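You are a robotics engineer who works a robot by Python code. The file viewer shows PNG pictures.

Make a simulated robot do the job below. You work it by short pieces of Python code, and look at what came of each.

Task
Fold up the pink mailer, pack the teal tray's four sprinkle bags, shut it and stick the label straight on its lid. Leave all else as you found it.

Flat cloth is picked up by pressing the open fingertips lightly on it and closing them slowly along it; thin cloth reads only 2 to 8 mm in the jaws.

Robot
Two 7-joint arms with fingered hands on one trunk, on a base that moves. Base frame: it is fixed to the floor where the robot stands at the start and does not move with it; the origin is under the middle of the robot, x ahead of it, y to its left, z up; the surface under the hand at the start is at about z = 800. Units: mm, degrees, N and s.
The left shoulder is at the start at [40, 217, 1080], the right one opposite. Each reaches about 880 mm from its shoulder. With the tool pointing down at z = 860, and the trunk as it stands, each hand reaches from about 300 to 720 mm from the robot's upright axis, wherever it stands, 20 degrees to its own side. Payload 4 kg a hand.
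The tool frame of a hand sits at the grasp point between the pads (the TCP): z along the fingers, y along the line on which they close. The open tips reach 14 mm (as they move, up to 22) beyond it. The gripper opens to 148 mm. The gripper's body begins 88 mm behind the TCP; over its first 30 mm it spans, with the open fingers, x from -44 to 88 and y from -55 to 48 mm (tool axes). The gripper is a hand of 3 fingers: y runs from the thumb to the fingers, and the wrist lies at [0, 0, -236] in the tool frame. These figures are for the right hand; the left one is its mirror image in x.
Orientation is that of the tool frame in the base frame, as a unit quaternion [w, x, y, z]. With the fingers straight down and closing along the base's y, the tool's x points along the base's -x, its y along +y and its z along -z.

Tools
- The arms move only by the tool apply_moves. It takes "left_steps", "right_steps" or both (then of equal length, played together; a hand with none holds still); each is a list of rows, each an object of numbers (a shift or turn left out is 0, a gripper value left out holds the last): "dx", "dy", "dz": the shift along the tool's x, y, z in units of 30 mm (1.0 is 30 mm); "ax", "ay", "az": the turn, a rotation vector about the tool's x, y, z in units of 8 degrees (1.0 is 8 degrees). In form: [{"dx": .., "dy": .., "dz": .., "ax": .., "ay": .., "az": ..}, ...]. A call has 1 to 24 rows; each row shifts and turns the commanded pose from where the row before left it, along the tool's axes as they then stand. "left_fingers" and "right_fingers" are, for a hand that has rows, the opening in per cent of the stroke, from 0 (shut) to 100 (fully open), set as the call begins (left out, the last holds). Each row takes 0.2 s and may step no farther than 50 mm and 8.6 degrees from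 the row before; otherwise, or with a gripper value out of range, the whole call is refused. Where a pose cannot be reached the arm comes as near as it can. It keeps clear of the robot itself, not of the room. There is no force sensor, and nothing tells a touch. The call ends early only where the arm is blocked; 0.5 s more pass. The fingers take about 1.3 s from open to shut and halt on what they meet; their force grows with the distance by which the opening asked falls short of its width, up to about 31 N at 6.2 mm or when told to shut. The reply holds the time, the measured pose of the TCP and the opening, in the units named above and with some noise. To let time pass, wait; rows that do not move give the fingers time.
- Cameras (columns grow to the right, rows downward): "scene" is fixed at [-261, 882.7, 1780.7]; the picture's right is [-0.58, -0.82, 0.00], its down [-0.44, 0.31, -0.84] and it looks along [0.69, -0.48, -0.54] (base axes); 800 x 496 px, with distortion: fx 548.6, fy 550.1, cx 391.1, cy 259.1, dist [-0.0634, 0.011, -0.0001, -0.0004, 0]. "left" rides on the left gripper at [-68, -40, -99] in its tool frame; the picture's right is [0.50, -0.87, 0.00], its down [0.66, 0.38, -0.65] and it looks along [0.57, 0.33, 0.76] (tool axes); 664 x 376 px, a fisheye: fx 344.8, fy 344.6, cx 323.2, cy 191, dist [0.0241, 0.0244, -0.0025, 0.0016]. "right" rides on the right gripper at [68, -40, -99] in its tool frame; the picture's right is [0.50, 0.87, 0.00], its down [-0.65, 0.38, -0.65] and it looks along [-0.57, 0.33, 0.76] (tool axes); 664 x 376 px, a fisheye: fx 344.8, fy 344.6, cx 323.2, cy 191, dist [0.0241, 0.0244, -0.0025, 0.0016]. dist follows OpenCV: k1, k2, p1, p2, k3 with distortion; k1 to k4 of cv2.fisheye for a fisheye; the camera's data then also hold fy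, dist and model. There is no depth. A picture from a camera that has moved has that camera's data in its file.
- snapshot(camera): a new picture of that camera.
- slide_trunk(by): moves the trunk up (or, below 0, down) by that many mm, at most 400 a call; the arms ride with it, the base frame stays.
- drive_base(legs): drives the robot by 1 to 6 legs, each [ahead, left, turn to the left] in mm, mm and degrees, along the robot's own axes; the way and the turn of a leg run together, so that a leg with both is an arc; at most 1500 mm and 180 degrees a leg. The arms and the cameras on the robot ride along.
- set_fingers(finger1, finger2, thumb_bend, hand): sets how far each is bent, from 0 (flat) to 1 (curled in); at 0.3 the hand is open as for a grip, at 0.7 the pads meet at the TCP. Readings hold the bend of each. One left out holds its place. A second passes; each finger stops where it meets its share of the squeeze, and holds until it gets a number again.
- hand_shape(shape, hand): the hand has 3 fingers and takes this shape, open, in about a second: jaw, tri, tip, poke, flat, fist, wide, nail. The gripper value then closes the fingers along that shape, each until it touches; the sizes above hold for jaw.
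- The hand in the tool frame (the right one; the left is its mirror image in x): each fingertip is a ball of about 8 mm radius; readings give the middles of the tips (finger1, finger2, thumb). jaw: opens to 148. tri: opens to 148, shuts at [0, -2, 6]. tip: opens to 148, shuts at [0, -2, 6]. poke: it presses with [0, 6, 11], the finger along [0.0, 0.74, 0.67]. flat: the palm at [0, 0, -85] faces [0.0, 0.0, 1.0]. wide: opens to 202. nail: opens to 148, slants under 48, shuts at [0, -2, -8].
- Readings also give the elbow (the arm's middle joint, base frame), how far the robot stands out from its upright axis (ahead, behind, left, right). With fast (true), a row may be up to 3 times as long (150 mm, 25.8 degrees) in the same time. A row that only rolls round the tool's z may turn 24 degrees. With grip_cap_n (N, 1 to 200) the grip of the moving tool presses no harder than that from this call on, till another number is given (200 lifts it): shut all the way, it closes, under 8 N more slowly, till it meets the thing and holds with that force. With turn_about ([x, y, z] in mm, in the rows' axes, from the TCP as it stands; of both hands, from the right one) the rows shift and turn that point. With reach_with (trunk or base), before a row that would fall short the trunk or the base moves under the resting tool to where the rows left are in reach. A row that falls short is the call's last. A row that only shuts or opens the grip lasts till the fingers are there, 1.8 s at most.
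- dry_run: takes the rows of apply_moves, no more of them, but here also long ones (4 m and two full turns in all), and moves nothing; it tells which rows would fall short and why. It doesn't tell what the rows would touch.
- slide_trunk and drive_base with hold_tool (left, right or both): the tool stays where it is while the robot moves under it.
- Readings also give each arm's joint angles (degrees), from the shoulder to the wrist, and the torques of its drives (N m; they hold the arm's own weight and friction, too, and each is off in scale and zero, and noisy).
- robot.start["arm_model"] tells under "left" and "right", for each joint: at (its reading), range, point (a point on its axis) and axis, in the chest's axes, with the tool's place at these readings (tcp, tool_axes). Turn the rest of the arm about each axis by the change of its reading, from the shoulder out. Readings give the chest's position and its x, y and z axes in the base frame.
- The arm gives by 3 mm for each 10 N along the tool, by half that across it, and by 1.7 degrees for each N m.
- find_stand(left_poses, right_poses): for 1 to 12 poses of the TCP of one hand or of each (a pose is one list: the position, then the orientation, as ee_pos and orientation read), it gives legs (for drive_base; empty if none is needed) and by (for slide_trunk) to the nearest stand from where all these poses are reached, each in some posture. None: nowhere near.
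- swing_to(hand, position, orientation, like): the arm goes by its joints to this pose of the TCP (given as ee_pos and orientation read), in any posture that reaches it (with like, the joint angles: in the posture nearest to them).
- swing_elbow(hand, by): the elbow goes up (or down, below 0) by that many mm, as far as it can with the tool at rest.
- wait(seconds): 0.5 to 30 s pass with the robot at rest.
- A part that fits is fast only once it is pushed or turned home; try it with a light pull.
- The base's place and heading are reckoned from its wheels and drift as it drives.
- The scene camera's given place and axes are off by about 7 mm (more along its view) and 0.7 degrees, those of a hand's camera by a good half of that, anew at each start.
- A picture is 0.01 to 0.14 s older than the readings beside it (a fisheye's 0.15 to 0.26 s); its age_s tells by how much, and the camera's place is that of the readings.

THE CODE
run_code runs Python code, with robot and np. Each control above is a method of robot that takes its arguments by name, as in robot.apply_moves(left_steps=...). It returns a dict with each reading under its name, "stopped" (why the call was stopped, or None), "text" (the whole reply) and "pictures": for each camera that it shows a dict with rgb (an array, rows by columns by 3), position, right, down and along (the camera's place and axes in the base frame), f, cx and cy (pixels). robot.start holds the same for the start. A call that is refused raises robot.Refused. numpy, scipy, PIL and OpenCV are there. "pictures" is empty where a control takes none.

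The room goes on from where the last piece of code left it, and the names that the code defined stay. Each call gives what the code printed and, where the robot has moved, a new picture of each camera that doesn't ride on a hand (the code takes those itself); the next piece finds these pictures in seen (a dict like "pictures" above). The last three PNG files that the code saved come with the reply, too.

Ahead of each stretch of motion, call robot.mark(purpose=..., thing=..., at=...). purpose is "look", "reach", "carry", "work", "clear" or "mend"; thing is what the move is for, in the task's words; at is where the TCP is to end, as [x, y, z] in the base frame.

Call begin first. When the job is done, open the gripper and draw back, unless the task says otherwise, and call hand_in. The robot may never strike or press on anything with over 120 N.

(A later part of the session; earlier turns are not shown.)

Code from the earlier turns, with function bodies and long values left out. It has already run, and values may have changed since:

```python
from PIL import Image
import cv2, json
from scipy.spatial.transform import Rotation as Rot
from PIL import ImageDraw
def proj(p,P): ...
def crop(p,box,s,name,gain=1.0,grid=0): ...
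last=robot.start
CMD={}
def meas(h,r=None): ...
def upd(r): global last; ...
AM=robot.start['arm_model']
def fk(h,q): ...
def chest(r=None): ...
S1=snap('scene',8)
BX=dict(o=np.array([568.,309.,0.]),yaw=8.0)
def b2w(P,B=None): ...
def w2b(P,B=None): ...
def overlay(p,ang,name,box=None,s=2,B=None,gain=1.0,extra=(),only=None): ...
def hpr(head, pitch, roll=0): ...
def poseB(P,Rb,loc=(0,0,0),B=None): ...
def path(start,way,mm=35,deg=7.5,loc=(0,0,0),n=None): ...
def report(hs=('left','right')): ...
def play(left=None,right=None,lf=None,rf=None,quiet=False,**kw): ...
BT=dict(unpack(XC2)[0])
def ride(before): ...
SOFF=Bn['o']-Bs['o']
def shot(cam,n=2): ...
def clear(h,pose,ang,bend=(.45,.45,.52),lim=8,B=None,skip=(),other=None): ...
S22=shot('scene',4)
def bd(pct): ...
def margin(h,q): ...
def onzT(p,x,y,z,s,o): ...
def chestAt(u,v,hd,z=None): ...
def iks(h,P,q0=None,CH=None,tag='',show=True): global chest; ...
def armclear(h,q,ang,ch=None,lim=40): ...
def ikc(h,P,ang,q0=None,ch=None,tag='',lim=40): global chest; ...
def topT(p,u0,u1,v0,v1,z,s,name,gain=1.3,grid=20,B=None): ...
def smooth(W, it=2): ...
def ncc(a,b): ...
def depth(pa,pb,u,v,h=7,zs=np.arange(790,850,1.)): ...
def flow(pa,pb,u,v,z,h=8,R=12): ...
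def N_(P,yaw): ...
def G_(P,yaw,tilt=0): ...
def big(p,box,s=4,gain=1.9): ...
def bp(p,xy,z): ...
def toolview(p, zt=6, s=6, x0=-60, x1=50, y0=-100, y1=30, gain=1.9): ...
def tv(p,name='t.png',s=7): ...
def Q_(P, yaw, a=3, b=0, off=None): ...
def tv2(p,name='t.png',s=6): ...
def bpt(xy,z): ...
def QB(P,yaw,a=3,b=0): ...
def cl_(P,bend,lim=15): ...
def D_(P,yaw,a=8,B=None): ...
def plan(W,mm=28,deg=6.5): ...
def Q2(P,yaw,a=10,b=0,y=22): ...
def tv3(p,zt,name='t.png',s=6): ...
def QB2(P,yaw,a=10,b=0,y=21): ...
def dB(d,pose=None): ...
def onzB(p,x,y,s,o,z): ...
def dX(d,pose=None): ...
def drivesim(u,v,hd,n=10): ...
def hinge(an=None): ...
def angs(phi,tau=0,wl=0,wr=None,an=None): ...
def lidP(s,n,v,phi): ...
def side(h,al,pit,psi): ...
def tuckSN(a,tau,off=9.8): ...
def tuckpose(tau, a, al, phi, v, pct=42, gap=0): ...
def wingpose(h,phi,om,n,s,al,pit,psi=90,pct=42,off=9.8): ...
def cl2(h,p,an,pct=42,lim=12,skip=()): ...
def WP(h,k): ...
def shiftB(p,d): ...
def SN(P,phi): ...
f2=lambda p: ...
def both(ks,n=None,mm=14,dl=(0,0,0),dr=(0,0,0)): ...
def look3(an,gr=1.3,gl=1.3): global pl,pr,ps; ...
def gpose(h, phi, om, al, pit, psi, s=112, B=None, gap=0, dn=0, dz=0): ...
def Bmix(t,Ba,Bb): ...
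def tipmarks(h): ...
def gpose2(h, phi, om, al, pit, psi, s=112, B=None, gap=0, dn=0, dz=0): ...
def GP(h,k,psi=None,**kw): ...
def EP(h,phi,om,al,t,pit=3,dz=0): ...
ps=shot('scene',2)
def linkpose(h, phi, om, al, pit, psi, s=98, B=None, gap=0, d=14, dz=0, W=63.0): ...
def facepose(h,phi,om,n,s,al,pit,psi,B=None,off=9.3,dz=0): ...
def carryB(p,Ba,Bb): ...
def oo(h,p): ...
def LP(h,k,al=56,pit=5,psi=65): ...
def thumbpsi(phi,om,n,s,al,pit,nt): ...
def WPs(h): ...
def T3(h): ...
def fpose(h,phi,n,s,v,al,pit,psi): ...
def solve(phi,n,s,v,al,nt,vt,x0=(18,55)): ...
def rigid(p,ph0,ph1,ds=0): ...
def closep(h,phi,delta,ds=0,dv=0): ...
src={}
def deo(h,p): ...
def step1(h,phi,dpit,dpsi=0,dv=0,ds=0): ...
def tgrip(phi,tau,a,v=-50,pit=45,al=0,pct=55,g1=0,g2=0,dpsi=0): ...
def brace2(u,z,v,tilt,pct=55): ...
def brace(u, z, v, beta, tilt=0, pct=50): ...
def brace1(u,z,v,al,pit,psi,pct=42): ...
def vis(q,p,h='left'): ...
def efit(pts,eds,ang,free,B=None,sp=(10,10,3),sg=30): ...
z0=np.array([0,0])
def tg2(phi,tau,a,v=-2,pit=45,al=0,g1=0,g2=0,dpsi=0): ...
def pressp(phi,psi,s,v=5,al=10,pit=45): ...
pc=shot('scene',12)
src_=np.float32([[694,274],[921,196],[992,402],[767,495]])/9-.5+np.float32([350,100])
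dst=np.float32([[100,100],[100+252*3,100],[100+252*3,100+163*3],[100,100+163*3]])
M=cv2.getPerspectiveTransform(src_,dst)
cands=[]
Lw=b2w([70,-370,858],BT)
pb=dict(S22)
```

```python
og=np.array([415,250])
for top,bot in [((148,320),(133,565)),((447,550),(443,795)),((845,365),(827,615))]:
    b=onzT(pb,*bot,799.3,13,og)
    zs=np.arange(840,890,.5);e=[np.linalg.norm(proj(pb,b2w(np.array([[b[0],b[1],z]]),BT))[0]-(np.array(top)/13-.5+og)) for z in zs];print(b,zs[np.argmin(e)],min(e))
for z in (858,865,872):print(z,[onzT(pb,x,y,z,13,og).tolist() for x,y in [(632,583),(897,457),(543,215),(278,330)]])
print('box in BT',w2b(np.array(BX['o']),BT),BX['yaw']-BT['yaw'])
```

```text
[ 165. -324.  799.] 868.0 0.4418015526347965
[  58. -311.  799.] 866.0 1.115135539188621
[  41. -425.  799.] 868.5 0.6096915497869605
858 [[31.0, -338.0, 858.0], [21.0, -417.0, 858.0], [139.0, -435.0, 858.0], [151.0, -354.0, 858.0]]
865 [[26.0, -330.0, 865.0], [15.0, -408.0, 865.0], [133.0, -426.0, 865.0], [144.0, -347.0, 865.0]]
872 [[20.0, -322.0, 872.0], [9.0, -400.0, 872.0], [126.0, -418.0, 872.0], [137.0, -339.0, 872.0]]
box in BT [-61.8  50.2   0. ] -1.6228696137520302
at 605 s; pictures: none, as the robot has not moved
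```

```python
BL=dict(o=b2w([18,-365,0],BT),yaw=BT['yaw']-8.3,z=869.)   # label frame: origin at the middle of the free edge
PIN=np.array([0,-2.6,6.])
def lab(u,z,pit,B,v=0,hd=0,roll=0): return poseB([u,v,z],hpr(hd,pit,180+roll),PIN,B)
Rw=[lab(-60,885,10,BL),lab(13,869,8,BL),lab(27,922,30,BL),lab(-50,940,25,BX,v=-150),lab(-46,930,18,BX,v=-19),lab(-46,900,13,BX,v=-19),lab(-90,905,13,BX,v=-19)]
def lpress(u,v,z,hd=-50,pit=50,roll=180): return poseB([u,v,z],hpr(hd,pit,roll),(0,0,6))
Lw_=[lpress(40,60,940),lpress(45,-19,886),lpress(-45,-19,886)]
def trunkclear(h,q,ch):
    c,Rc=ch;x,Rx,pts,axs=fk(h,np.array(q,float));return pts[5].round()
for u,v,z in [(-665,45,1187),(-665,45,1100),(-650,20,1100),(-640,0,1100),(-640,45,1100),(-680,0,1100)]:
    ch=chestAt(u,v,-1.6,z);print('---',u,v,z)
    s=meas('right');c0=chest();s=(s[0]+ch[0]-c0[0]+[0,0,1187-z+40],s[1])
    q=ikc('right',path(s,Rw,mm=60,deg=15),angs(0,90,90),ch=ch);print(trunkclear('right',q,ch))
    s=meas('left');s=(s[0]+ch[0]-c0[0]+[0,0,1187-z+50],s[1])
    q=ikc('left',path(s,Lw_,mm=60,deg=15),angs(0,90,90),ch=ch)
```

```text
--- -665 45 1187
 right 20 worst 223.3 marg 1 q4 83..133 [ 105.  -22. -146.  118. -163.  115.  144.] elb [-233.  -86. 1251.] {}
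[ 274.   29. -181.]
 left 9 worst 0.0 marg 24 q4 84..106 [  81.   31.  -99.  106. -140.   52.   25.] elb [-236.  357. 1131.] {}
--- -665 45 1100
 right 20 worst 136.0 marg 1 q4 92..137 [ 121.  -22. -146.  127. -163.  111.  145.] elb [-262.  -87. 1249.] {}
[ 277.    3. -114.]
 left 9 worst 0.0 marg 35 q4 87..109 [  93.   32.  -99.  109. -129.   56.   23.] elb [-234.  362. 1111.] {}
--- -650 20 1100
 right 20 worst 200.6 marg 1 q4 98..139 [ 120.  -22. -146.  127. -163.  114.  141.] elb [-244. -111. 1245.] {}
[ 278.    5. -117.]
 left 9 worst 0.0 marg 30 q4 88..114 [  92.   36.  -98.  114. -130.   57.   23.] elb [-232.  363. 1106.] {}
--- -640 0 1100
 right 19 worst 348.6 marg 1 q4 103..140 [ 119.  -22. -145.  126. -163.  117.  138.] elb [-233. -130. 1242.] {}
[ 278.   13. -118.]
 left 9 worst 0.0 marg 27 q4 88..117 [  91.   40.  -97.  117. -131.   58.   21.] elb [-235.  363. 1102.] {}
--- -640 45 1100
 right 20 worst 159.2 marg 1 q4 98..141 [ 120.  -22. -146.  131. -163.  116.  145.] elb [-236.  -86. 1248.] {}
[ 261.   -8. -114.]
 left 9 worst 0.0 marg 29 q4 88..115 [  93.   33.  -99.  115. -134.   58.   28.] elb [-212.  368. 1111.] {}
--- -680 0 1100
 right 20 worst 333.1 marg 1 q4 91..136 [ 119.  -22. -146.  119. -163.  108.  137.] elb [-272. -132. 1240.] {}
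[ 307.   26. -120.]
 left 9 worst 0.0 marg 36 q4 85..108 [  91.   38.  -97.  108. -123.   54.   14.] elb [-266.  349. 1103.] {}
at 605 s; pictures: none, as the robot has not moved
```

```python
print(AM['right']['range'],robot.start['right_joint angles'])
rng=np.random.default_rng(0)
for u,v,z in [(-665,45,1187),(-665,0,1050)]:
    ch=chestAt(u,v,-1.6,z);print('---',u,v,z)
    sols=[]
    for i in range(14):
        q0=np.array([rng.uniform(-30,70),rng.uniform(10,70),rng.uniform(-70,30),rng.uniform(60,120),rng.uniform(-120,120),rng.uniform(-60,60),rng.uniform(-120,120)])
        q=iks('right',[Rw[1]]*3,q0,ch,show=False)
        print(q.round(),end=' ');ikc('right',path(Rw[1],Rw[2:],mm=60,deg=15),angs(0,90,90),q0=q,ch=ch)
```

```text
[[-66.0, 170.0], [-23.0, 147.0], [-147.0, 147.0], [2.0, 144.0], [-164.0, 164.0], [-164.0, 164.0], [-172.0, 172.0]] [109.2, 2.9, -85.1, 84.7, 149.2, -119.8, 34.6]
--- -665 45 1187
[ 41.  47. -62.  79. 130.  41.  97.]  right 11 worst 60.5 marg 1 q4 86..129 [ 30.  12. -73. 117. 104. 109.  33.] elb [-370. -283.  878.] {}
[  27.   -1.   31.   79. -152.   37.  -61.]  right 11 worst 195.5 marg 1 q4 88..133 [ 105.  -22. -146.  118. -163.  115.  144.] elb [-233.  -86. 1251.] {}
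[  26.   36.  -28.   80.  -22.  -27. -101.]  right 11 worst 0.0 marg 15 q4 86..129 [  29.   11.  -71.  117.   -7. -107.  -79.] elb [-376. -281.  874.] {}
[ 30.  -6.  40.  79.  50. -42. 129.]  right 11 worst 161.1 marg 1 q4 86..129 [-13. -22. -14. 118. -19. -36. 171.] elb [-607.  -94.  854.] {}
[  26.    0.   29.   79. -152.   35.  -58.]  right 11 worst 195.5 marg 1 q4 88..133 [ 105.  -22. -146.  118. -163.  115.  144.] elb [-233.  -86. 1251.] {}
[ 34.  44. -48.  80. -28. -35. -75.]  right 11 worst 0.0 marg 15 q4 86..129 [  32.   12.  -75.  117.   -4. -111.  -75.] elb [-363. -286.  883.] {}
[ 29.  41. -39.  80. -26. -31. -86.]  right 11 worst 0.0 marg 15 q4 86..129 [  31.   12.  -73.  117.   -6. -109.  -77.] elb [-369. -284.  879.] {}
[ 28.  39. -34.  80. -25. -29. -92.]  right 11 worst 0.0 marg 15 q4 86..129 [  30.   11.  -72.  117.   -6. -108.  -78.] elb [-372. -283.  876.] {}
[ 29.  40. -38.  80. -26. -31. -86.]  right 11 worst 0.0 marg 15 q4 86..129 [  31.   12.  -73.  117.   -6. -109.  -77.] elb [-369. -284.  879.] {}
[  24.   33.  -23.   80.  -18.  -25. -110.]  right 11 worst 0.0 marg 15 q4 86..129 [  28.   11.  -70.  117.   -8. -106.  -81.] elb [-380. -279.  871.] {}
[ 55.  50. -88.  80. -26. -50. -44.]  right 11 worst 0.0 marg 15 q4 86..129 [  35.   13.  -79.  117.   -0. -115.  -69.] elb [-346. -291.  895.] {}
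[  25.    1.   28.   79. -152.   35.  -56.]  right 11 worst 195.5 marg 1 q4 88..133 [ 105.  -22. -146.  118. -163.  115.  144.] elb [-233.  -86. 1251.] {}
[  26.    1.   29.   79. -152.   35.  -57.]  right 11 worst 195.5 marg 1 q4 88..133 [ 105.  -22. -146.  118. -163.  115.  144.] elb [-233.  -86. 1251.] {}
[ 31.  -6.  42.  79.  51. -43. 128.]  right 11 worst 161.1 marg 1 q4 86..129 [-13. -22. -14. 118. -19. -36. 171.] elb [-607.  -94.  854.] {}
--- -665 0 1050
[  38.   44.  -39.  100.    7.  -55. -103.]  right 11 worst 0.0 marg 11 q4 100..133 [ 108.  -10. -125.  124.   86. -140.   17.] elb [-216. -196. 1142.] {}
[  34.   40.  -30.  100.    9.  -54. -113.]  right 11 worst 0.0 marg 11 q4 100..133 [ 108.  -10. -125.  124.   86. -140.   17.] elb [-216. -196. 1142.] {}
[ 41. -17.  45. 100.  33. -65. 147.]  right 11 worst 288.6 marg 1 q4 100..136 [ -3. -22. -28. 127. -27. -65. 171.] elb [-551. -133.  716.] {}
[ 41.  47. -44. 100.   6. -56. -97.]  right 11 worst 0.0 marg 11 q4 100..133 [ 108.  -10. -125.  124.   86. -140.   17.] elb [-216. -196. 1142.] {}
[ 41. -17.  45. 100.  33. -65. 147.]  right 11 worst 288.6 marg 1 q4 100..136 [ -3. -22. -28. 127. -27. -65. 171.] elb [-551. -133.  716.] {}
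[ 49.  51. -57. 100. 153.  57.  64.]  right 11 worst 107.5 marg 1 q4 101..133 [ 32.  -8. -57. 124.  98. 121.  -3.] elb [-358. -208.  754.] {}
[ 41.  46. -44. 100.   6. -56. -98.]  right 11 worst 0.0 marg 11 q4 100..133 [ 108.  -10. -125.  124.   86. -140.   17.] elb [-216. -196. 1142.] {}
[ 53.  52. -64. 100.   4. -58. -81.]  right 11 worst 0.0 marg 11 q4 100..133 [ 108.  -10. -125.  124.   86. -140.   17.] elb [-216. -196. 1142.] {}
[ 45.  49. -51. 100.   5. -57. -91.]  right 11 worst 0.0 marg 11 q4 100..133 [ 108.  -10. -125.  124.   86. -140.   17.] elb [-216. -196. 1142.] {}
[  46.   51.  -50.  111. -163.   66.   53.]  right 11 worst 100.4 marg 1 q4 100..133 [ 128.  -22. -141.  124. -163.  107.  135.] elb [-282. -130. 1235.] {}
[  91.   54. -114.  116. -163.   79.   87.]  right 11 worst 102.3 marg 1 q4 100..133 [ 128.  -22. -141.  124. -163.  107.  135.] elb [-282. -130. 1235.] {}
[ 56.  53. -69. 100.   3. -59. -77.]  right 11 worst 0.0 marg 11 q4 100..133 [ 108.  -10. -125.  124.   86. -140.   17.] elb [-216. -196. 1142.] {}
[ 59.  54. -74. 100.   3. -60. -74.]  right 11 worst 0.0 marg 11 q4 100..133 [ 108.  -10. -125.  124.   86. -140.   17.] elb [-216. -196. 1142.] {}
[  62.   56.  -73.  113. -163.   71.   67.]  right 11 worst 99.5 marg 1 q4 100..133 [ 128.  -22. -141.  124. -163.  107.  135.] elb [-282. -130. 1235.] {}
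at 605 s; pictures: none, as the robot has not moved
```

```python
def evalstand(u,v,hd,z=None,show=True):
    ch=chestAt(u,v,hd,z);q=iks('right',[Rw[0]]*3,[34,44,-48,80,-28,-35,-75],ch,show=False);Q=[q]
    for p in path(Rw[0],Rw[1:],mm=50,deg=12):
        q=iks('right',[p],q,ch,show=False);Q.append(q)
    Q=np.array(Q);W=np.array([fk('right',q)[2][5] for q in Q])
    ql=iks('left',path(Lw_[0],Lw_[:],mm=50,deg=12,n=8),[81,31,-99,106,-140,52,25],ch,show=False);ql2=iks('left',[Lw_[1]],ql,ch,show=False)
    print((u,v,hd,z),'q0',Q[0].round(),'q4 %.0f..%.0f q6 %.0f..%.0f'%(Q[:,3].min(),Q[:,3].max(),Q[:,5].min(),Q[:,5].max()),'marg %.0f'%min(margin('right',q) for q in Q),'wrist',W[W[:,0].argmin()].round(),'qend',Q[-1].round(),'L',ql2.round())
for a in [(-665,45,-1.6),(-665,120,-1.6),(-660,100,-10),(-650,120,-12),(-650,160,-12),(-640,140,-20),(-690,100,-10)]: evalstand(*a)
```

```text
(-665, 45, -1.6, None) q0 [ 26.  53. -48. 100. -17. -49. -76.] q4 83..129 q6 -115..-40 marg 15 wrist [ 271.    1. -229.] qend [  31.   12.  -74.  117.   -5. -110.  -75.] L [  82.   24.  -99.   82. -117.   44.    4.]
(-665, 120, -1.6, None) q0 [ 24.  59. -45.  92. -25. -35. -70.] q4 74..131 q6 -110..-26 marg 13 wrist [ 273.  -74. -229.] qend [  34.   25.  -76.  125.   -1. -108.  -71.] L [  84.   13. -102.   76. -118.   43.   11.]
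(-660, 100, -10, None) q0 [ 36.  48. -54.  89. -20. -35. -80.] q4 70..126 q6 -107..-26 marg 18 wrist [ 272.  -14. -229.] qend [  37.   16.  -81.  118.   -1. -105.  -74.] L [  83.   29. -100.   89. -128.   46.   19.]
(-650, 120, -12, None) q0 [ 37.  48. -55.  87. -22. -31. -80.] q4 68..127 q6 -105..-22 marg 17 wrist [ 267.  -26. -229.] qend [  37.   18.  -81.  121.   -2. -103.  -74.] L [  83.   29. -101.   92. -133.   48.   25.]
(-650, 160, -12, None) q0 [ 37.  50. -54.  82. -27. -23. -77.] q4 61..126 q6 -100..-13 marg 18 wrist [ 275.  -65. -229.] qend [  39.   24.  -81.  123.   -2. -100.  -74.] L [  85.   23. -104.   87. -132.   46.   29.]
(-640, 140, -20, None) q0 [ 44.  41. -61.  80. -23. -24. -83.] q4 57..122 q6 -98..-13 marg 22 wrist [ 265.  -10. -229.] qend [ 40.  15. -85. 119.  -2. -97. -77.] L [  81.   38.  -99.  100. -142.   53.   33.]
(-690, 100, -10, None) q0 [ 40.  45. -56.  82. -21. -32. -81.] q4 60..120 q6 -101..-21 marg 24 wrist [ 302.   -8. -229.] qend [  41.   15.  -81.  113.    0. -101.  -72.] L [  83.   27. -100.   80. -120.   44.   10.]
at 605 s; pictures: none, as the robot has not moved
```

```python
for xy,z in [((553,163),900),((799,258),900),((700,395),0),((790,450),0),((650,385),0)]:print(xy,onzT(pc,*xy,z,1,z0))
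I=crop(pc,(400,150,800,496),3,None,gain=1.4);D=ImageDraw.Draw(I)
for u,col in ((-495,(0,255,255)),(-680,(255,255,0))):
    a=np.linspace(0,6.283,60);W=b2w(np.c_[u+290*np.cos(a),45+290*np.sin(a),0*a],BT)
    D.line([tuple(x) for x in (proj(pc,W)-[400,150]+.5)*3],fill=col,width=2)
I.save('c1.png')
```

```text
(553, 163) [  327. -1262.   900.]
(799, 258) [ -606. -1181.   900.]
(700, 395) [ -468. -1460.     0.]
(790, 450) [ -848. -1417.     0.]
(650, 385) [ -282. -1359.    -0.]
at 605 s; pictures: c1.png
```

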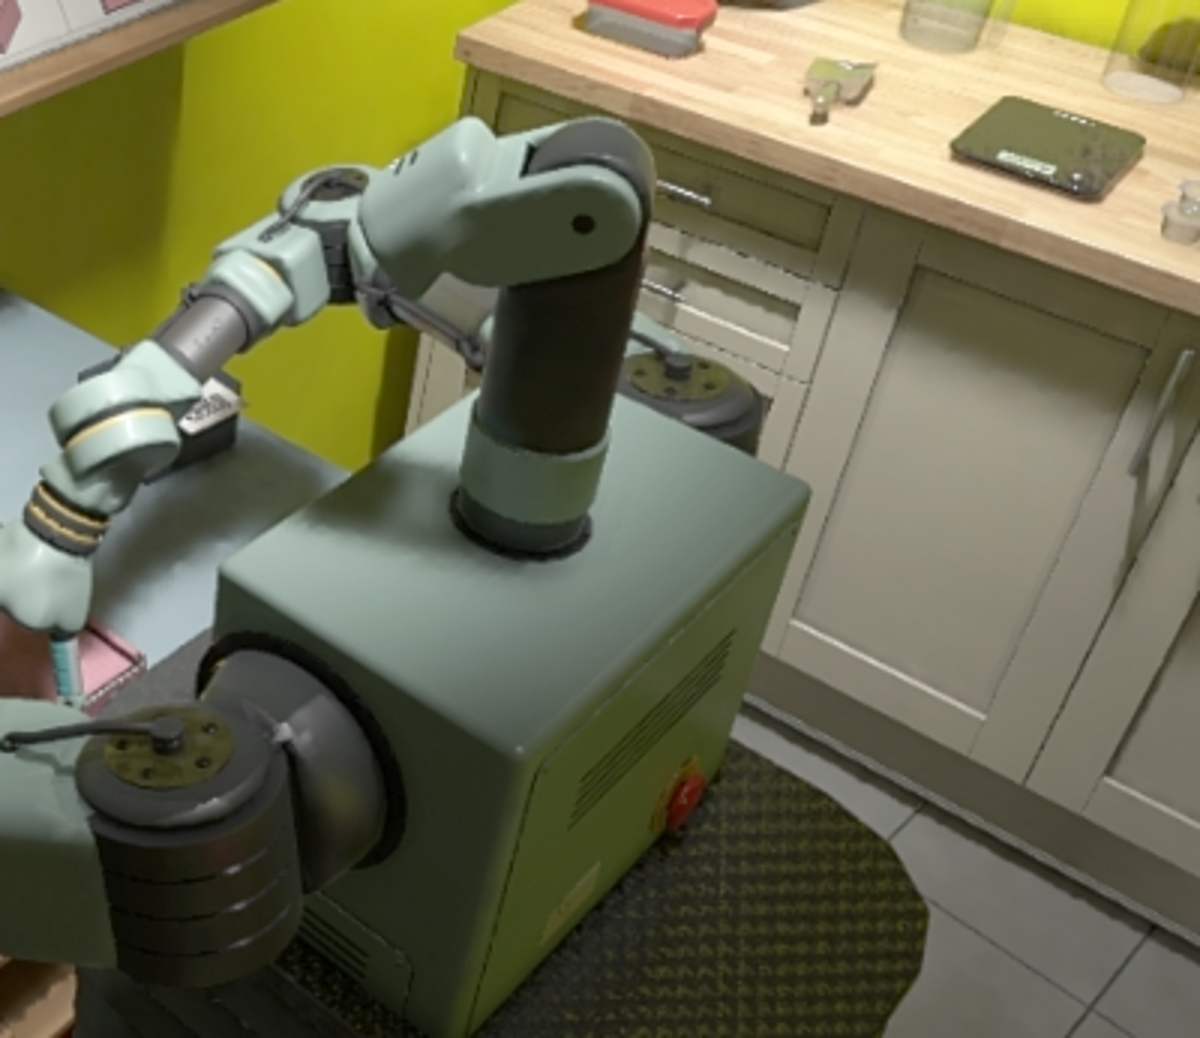

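```python
sR=CMD['right'];sL=CMD['left']
Lwait=poseB([150,195,945],side('left',15,35,105))
Rl=[shiftB(sR,[0,-2,14]),shiftB(sR,[-2,-12,38]),shiftB(sR,[-6,-30,62])]
PLw=path(sL,smooth([sL,shiftB(sL,[14,10,14]),Lwait],1)[1:],mm=36)
for p in PLw: print(clear('left',p,angs(0,90,90),(.53,.52,.46),lim=10))
ikc('left',PLw,angs(0,90,90))
robot.mark(purpose='clear',thing="pink mailer",at=Rl[-1][0].round().tolist())
play(PLw[:3],Rl)
look3(angs(0,90,90))
```

```text
{}
{}
{}
{}
{}
{}
{}
 left 7 worst 0.0 marg 46 q4 74..80 [  67.   53.  -73.   80.  -71.   65. -100.] elb [-162.  474. 1104.] {}
left tcp_b [129.5  62.3 927.2] err [-2.5 -0.9  4.1] rot 0.3 q [76.9, 40.2, -92.2, 80.2, -58.2, 56.9, -118.4] open 64.2
right tcp_b [-47.5   1.1 954.1] err [ 2.9 -0.1 -3.4] rot 0.4 q [90.0, 31.5, -97.7, 129.7, -124.4, 63.6, 4.1] open 67.5
[0.53, 0.52, 0.46] [0.49, 0.38, 0.48]
at 606 s; pictures: scene, os.png, or.png, ol.png
```

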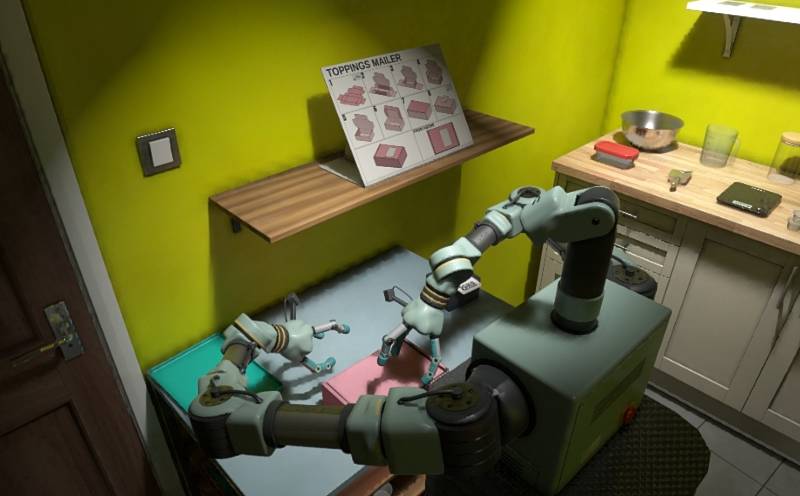

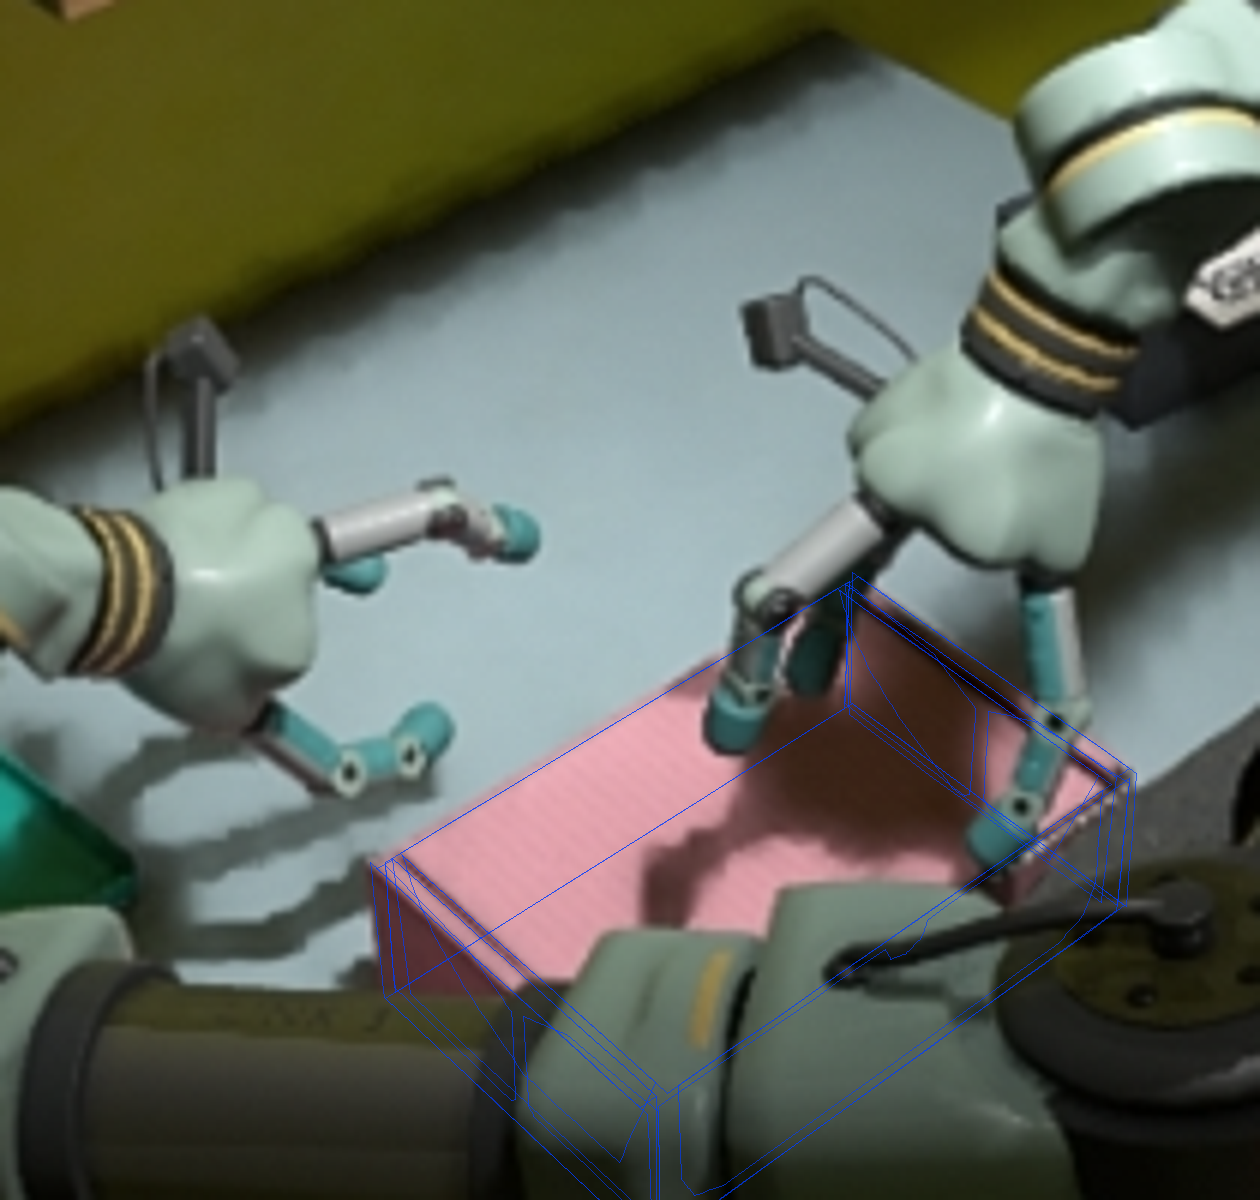

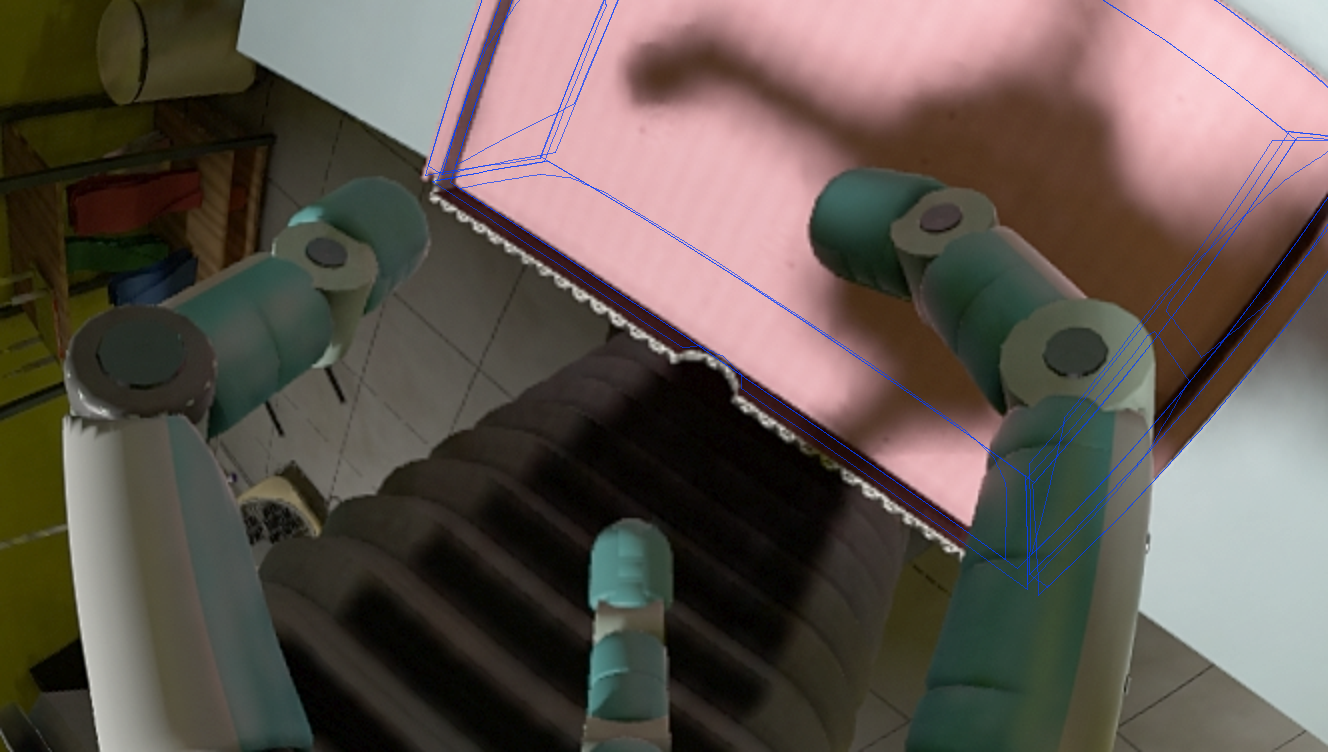

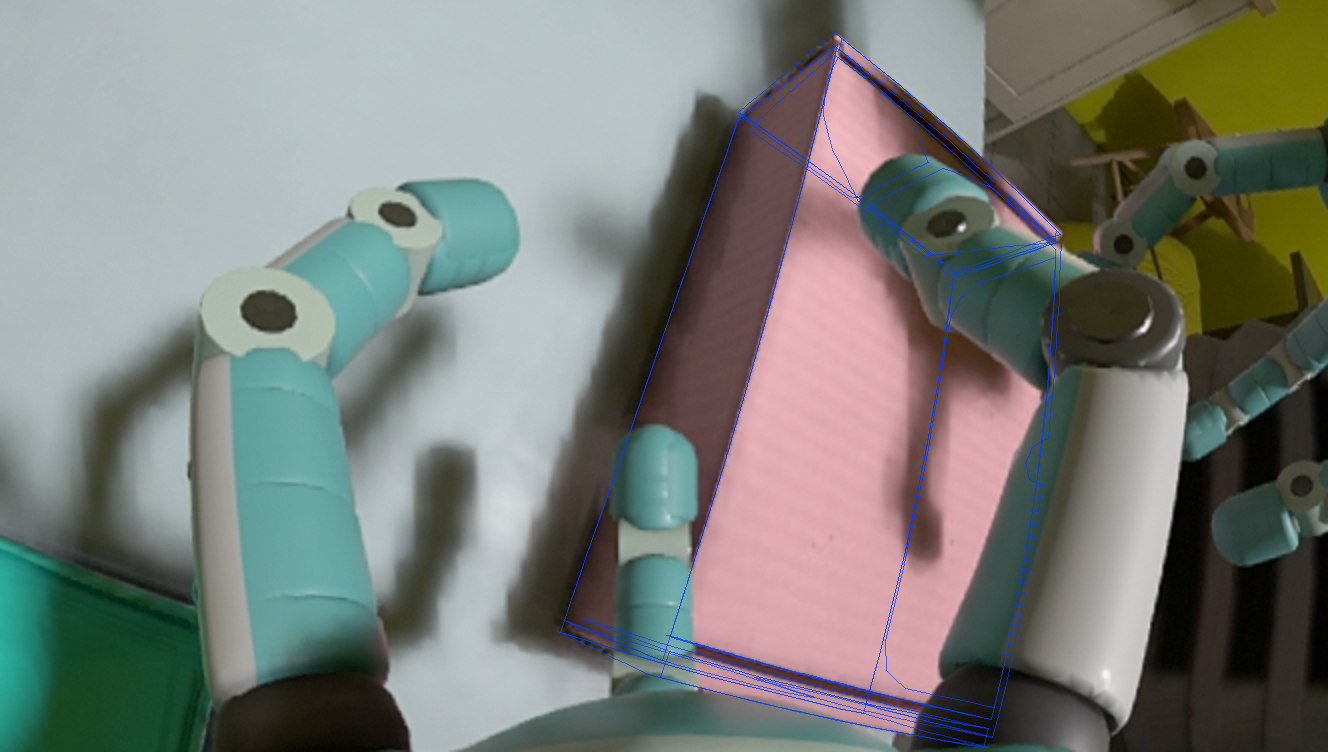

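```python
PRa=path(CMD['right'],[shiftB(CMD['right'],[70,-110,10])],n=len(PLw)-3)
ikc('right',PRa,angs(0,90,90))
robot.mark(purpose='clear',thing="pink mailer",at=PLw[-1][0].round().tolist())
ok=play(PLw[3:],PRa,lf=0,rf=28)
if ok:
    before=last['robot x, y, heading']
    robot.mark(purpose='reach',thing="label",at=Rw[0][0].round().tolist())
    upd(robot.drive_base(legs=[[-185,0,0]]));ride(before)
    print(last['stopped'],w2b(np.r_[last['robot x, y, heading'][:2],0],BT),last['robot x, y, heading'][2]-BT['yaw']);report()
look3(angs(0,90,90))
overlay(ps,angs(0,90,90),'os.png',(290,250,500,450),6);
```

```text
right 4 worst 0.0 marg 17 q4 118..127 [  88.   48.  -92.  118. -105.   66.  -31.] elb [-122. -484. 1181.] {}
left tcp_b [146.1 195.8 949.4] err [-3.9  0.8  4.4] rot 0.3 q [80.2, 55.4, -93.9, 82.9, -54.9, 55.4, -104.1] open 38.0
right tcp_b [  20.1 -106.7  965.1] err [ 0.5  2.  -2.4] rot 0.4 q [92.4, 47.5, -97.8, 119.2, -102.8, 61.3, -28.7] open 41.1
None [-678.6   53.9    0. ] -1.9092950730188667
left tcp_b [-34.3 193.6 946.4] err [-1.7 -2.4  1.4] rot 0.3 q [80.1, 55.3, -93.9, 82.7, -54.9, 55.6, -104.3] open 0.1
right tcp_b [-160.9 -108.4  964.3] err [ 3.7 -1.3 -3.2] rot 0.5 q [92.3, 47.5, -97.8, 119.1, -102.9, 61.4, -28.6] open 41.0
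[0.71, 0.71, 0.7] [0.59, 0.59, 0.59]
at 610 s; pictures: scene, or.png, ol.png, os.png
```

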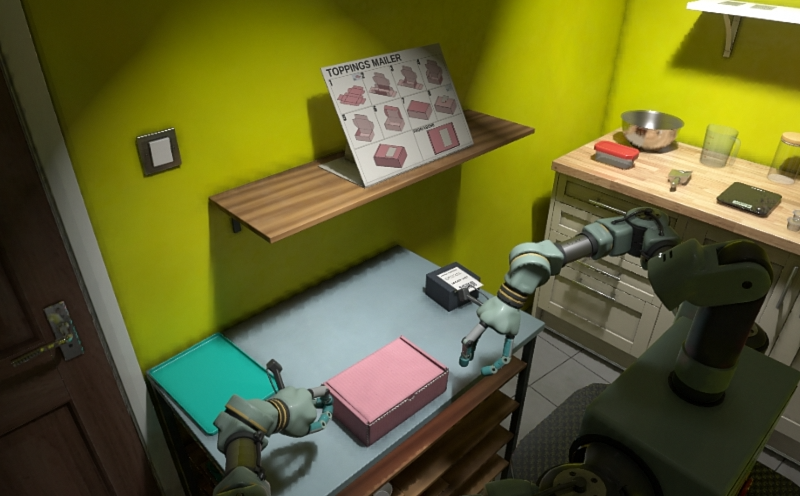

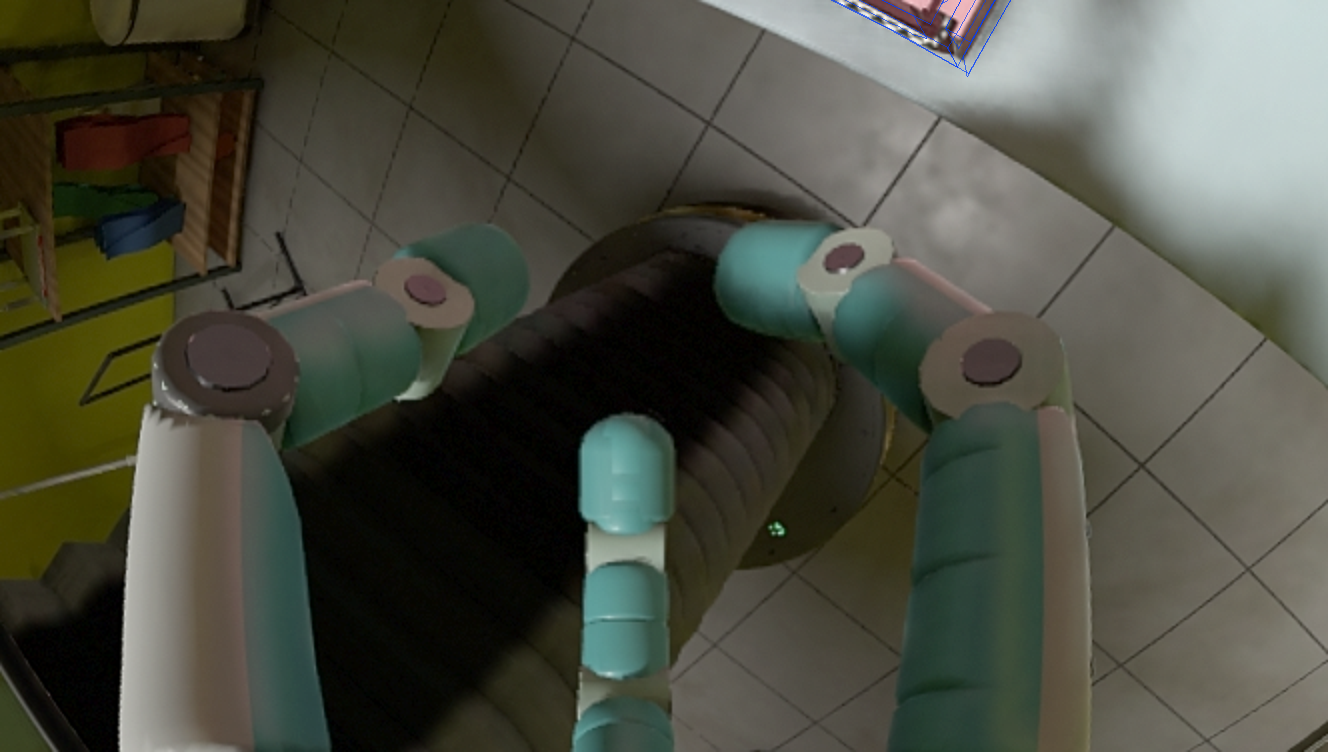

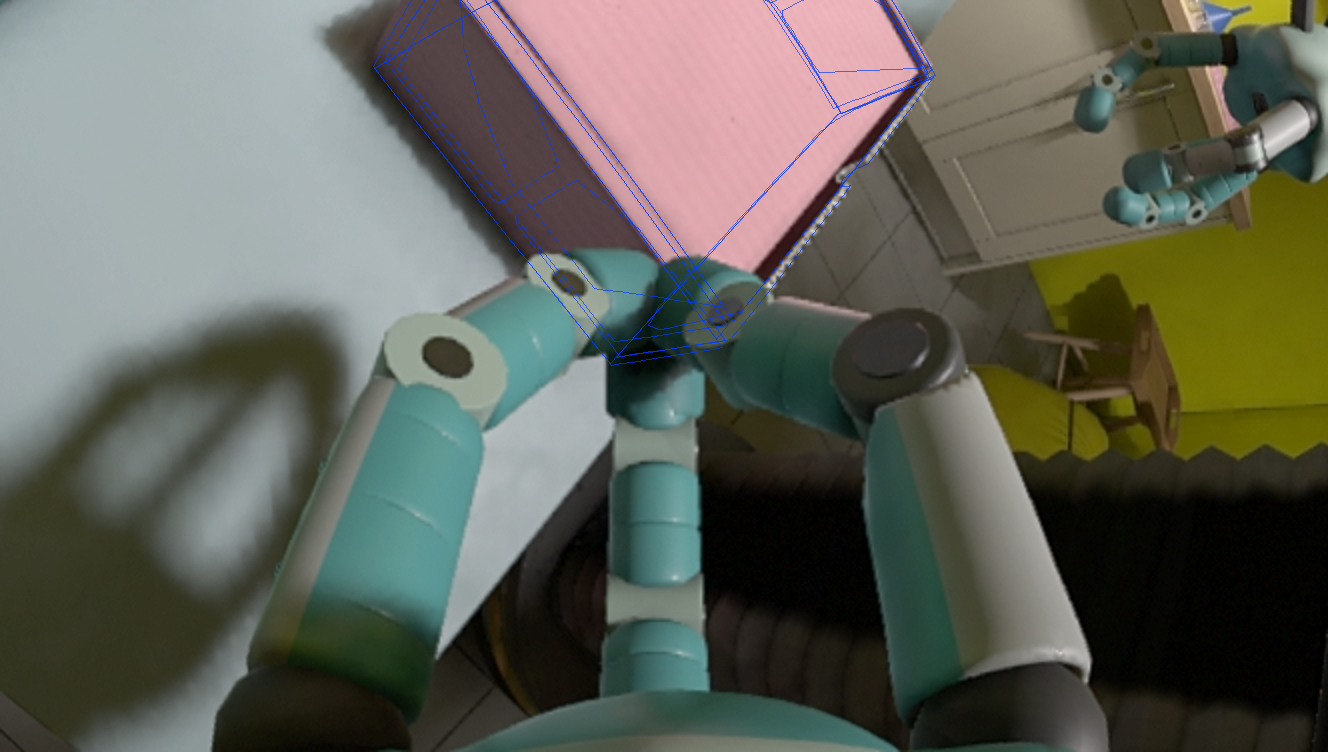

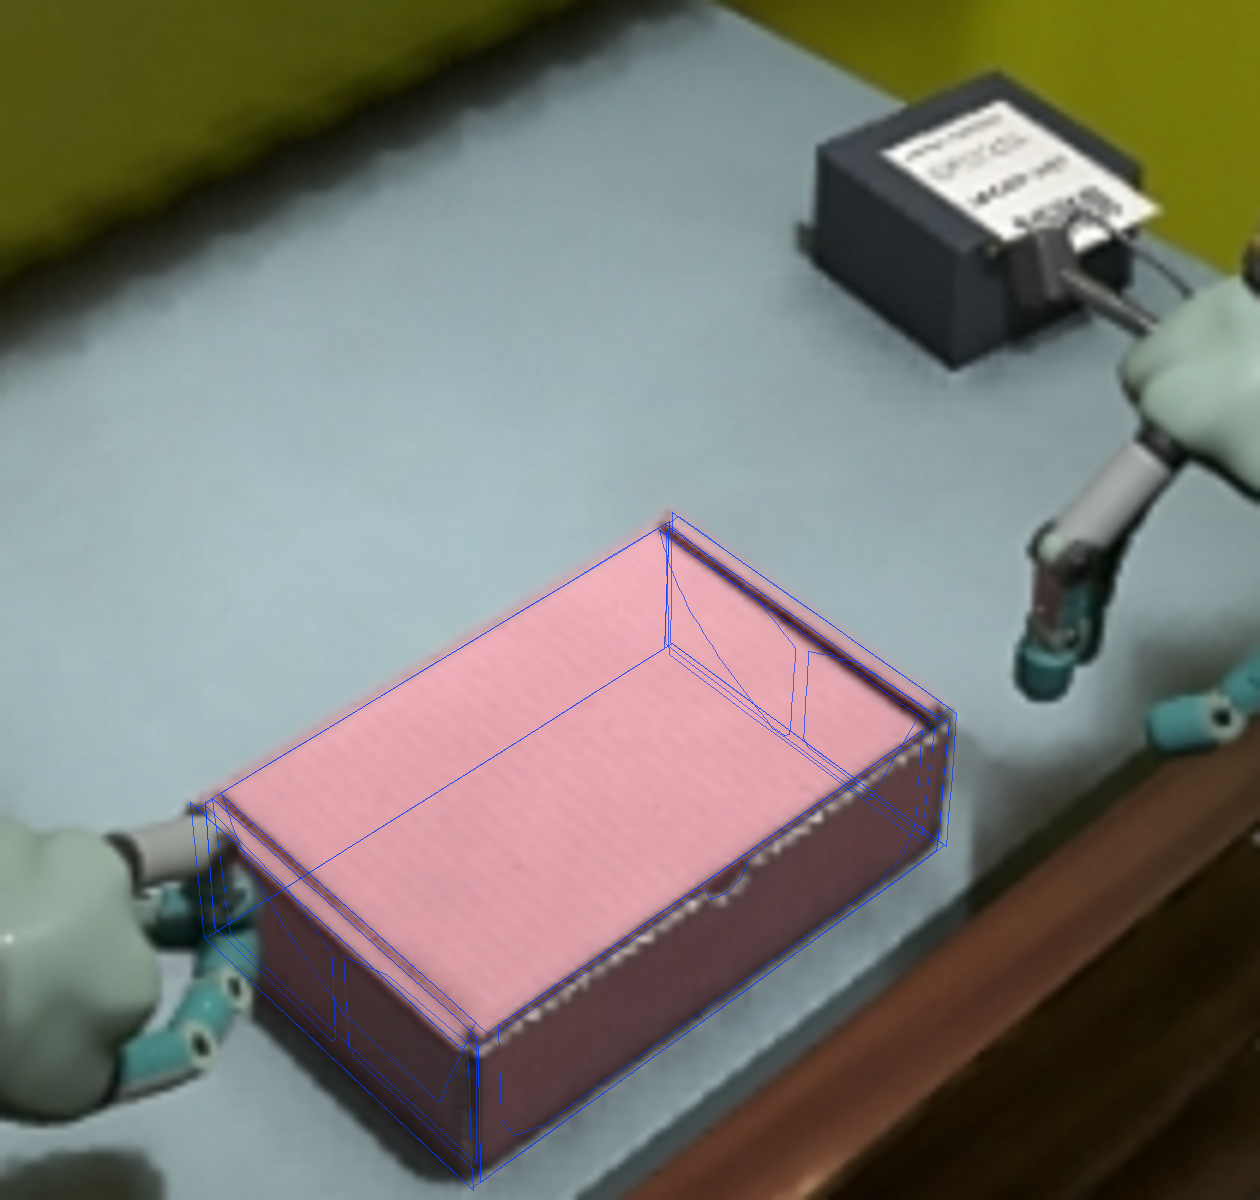

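```python
Pre=lab(-75,895,10,BL)
qs=np.array(last['right_joint angles'],float)
c,Rc=chest()
for seed in ([34,50,-55,95,-22,-45,-72],[50,55,-75,95,-25,-55,-50]):
    qg=iks('right',[Pre]*3,seed,None,show=True)
    for t in np.linspace(0,1,11):
        q=qs+(qg-qs)*t;x,Rx,pts,axs=fk('right',q);p=(c+Rc@x,Rc@Rx)
        print(round(t,1),w2b(p[0],BT).round(),w2b(c+Rc@pts[5],BT).round(),w2b(c+Rc@pts[3],BT).round(),clear('right',p,angs(0,90,90),bd(28),lim=40),armclear('right',q,angs(0,90,90)))
    ikc('right',path(Pre,Rw[1:],mm=50,deg=12),angs(0,90,90),q0=qg)
```

```text
right 3 worst 0.0 marg 42 q [ 30.  56. -54. 102. -16. -51. -71.] minq4 102 maxq4 102 elb [-448. -523. 1003.]
0.0 [-229.  -55.  966.] [-256. -177. 1166.] [-380. -425. 1196.] {} {}
0.1 [-225.  -22.  976.] [-250. -185. 1145.] [-385. -429. 1169.] {} {}
0.2 [-212.   -1.  993.] [-246. -194. 1123.] [-392. -432. 1143.] {} {}
0.3 [-189.    5. 1011.] [-244. -206. 1100.] [-402. -436. 1119.] {} {}
0.4 [-157.   -5. 1026.] [-244. -218. 1077.] [-414. -439. 1096.] {} {}
0.5 [-122.  -33. 1032.] [-246. -232. 1053.] [-429. -443. 1075.] {} {}
0.6 [ -88.  -77. 1027.] [-250. -248. 1029.] [-445. -446. 1056.] {} {}
0.7 [ -60. -134. 1009.] [-257. -264. 1004.] [-463. -450. 1039.] {} {}
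0.8 [ -44. -203.  978.] [-266. -282.  980.] [-482. -453. 1024.] {} {}
0.9 [ -44. -277.  939.] [-278. -300.  957.] [-503. -456. 1012.] {} {}
1.0 [ -63. -353.  893.] [-292. -320.  934.] [-524. -460. 1003.] {} {}
 right 15 worst 0.0 marg 18 q4 76..126 [  34.   13.  -76.  116.   -3. -110.  -73.] elb [-364. -288.  893.] {}
 right 3 worst 0.0 marg 42 q [ 43.  60. -75. 102. -17. -58. -57.] minq4 102 maxq4 102 elb [-424. -534. 1042.]
0.0 [-229.  -55.  966.] [-256. -177. 1166.] [-380. -425. 1196.] {} {}
0.1 [-224.  -28.  973.] [-251. -188. 1144.] [-386. -430. 1174.] {} {}
0.2 [-209.  -11.  985.] [-247. -200. 1121.] [-394. -435. 1154.] {} {}
0.3 [-186.   -7.  998.] [-245. -212. 1098.] [-403. -440. 1135.] {} {}
0.4 [-155.  -19. 1008.] [-246. -226. 1074.] [-414. -445. 1117.] {} {}
0.5 [-121.  -45. 1011.] [-248. -240. 1050.] [-426. -450. 1100.] {} {}
0.6 [ -88.  -87. 1005.] [-253. -255. 1026.] [-439. -454. 1085.] {} {}
0.7 [ -62. -142.  988.] [-259. -270. 1002.] [-453. -459. 1072.] {} {}
0.8 [ -47. -208.  962.] [-268. -286.  979.] [-469. -463. 1060.] {} {}
0.9 [ -46. -279.  929.] [-279. -303.  956.] [-484. -467. 1050.] {} {}
1.0 [ -63. -353.  893.] [-292. -320.  934.] [-501. -472. 1042.] {} {}
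 right 15 worst 0.0 marg 18 q4 76..126 [  35.   13.  -77.  116.   -2. -111.  -71.] elb [-358. -290.  898.] {}
at 610 s; pictures: none, as the robot has not moved
```

```python
def R2q(R):
    x,y,z,w=Rot.from_matrix(R).as_quat();return [float(w),float(x),float(y),float(z)]
qg=iks('right',[Pre]*3,[38,55,-62,100,-18,-52,-65],None)
robot.mark(purpose='reach',thing="label",at=Pre[0].round().tolist())
upd(robot.swing_to(hand='right',position=[float(x) for x in Pre[0]],orientation=R2q(Pre[1]),like=[float(x) for x in qg]))
print(last['stopped']);CMD['right']=Pre;report(('right',))
pr=shot('right',3);ps=shot('scene',3)
LC=np.array([[0,39.5,869],[0,-39.5,869],[119,-39.5,869],[119,39.5,869]])
def ovl(p,name,box,s,P,gain=1.2):
    I=crop(p,box,s,None,gain=gain);D=ImageDraw.Draw(I,'RGBA');P=np.vstack([P,P[:1]])
    for a,b in zip(P[:-1],P[1:]):D.line([tuple(x) for x in (proj(p,np.linspace(a,b,10))-np.array(box[:2])+.5)*s],fill=(255,0,0,200))
    I.save(name)
ovl(pr,'or.png',(0,0,664,376),2,b2w(LC,BL));ovl(ps,'os.png',(410,245,560,365),8,b2w(LC,BL))
```

```text
right 3 worst 0.0 marg 42 q [ 35.  58. -62. 102. -17. -54. -65.] minq4 102 maxq4 102 elb [-438. -528. 1019.]
None
right tcp_b [  11.6 -402.9  893.2] err [ 0.9  0.4 -0.3] rot 0.3 q [33.8, 58.0, -60.6, 102.2, -16.4, -53.4, -66.1] open 41.0
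at 614 s; pictures: scene, or.png, os.png
```

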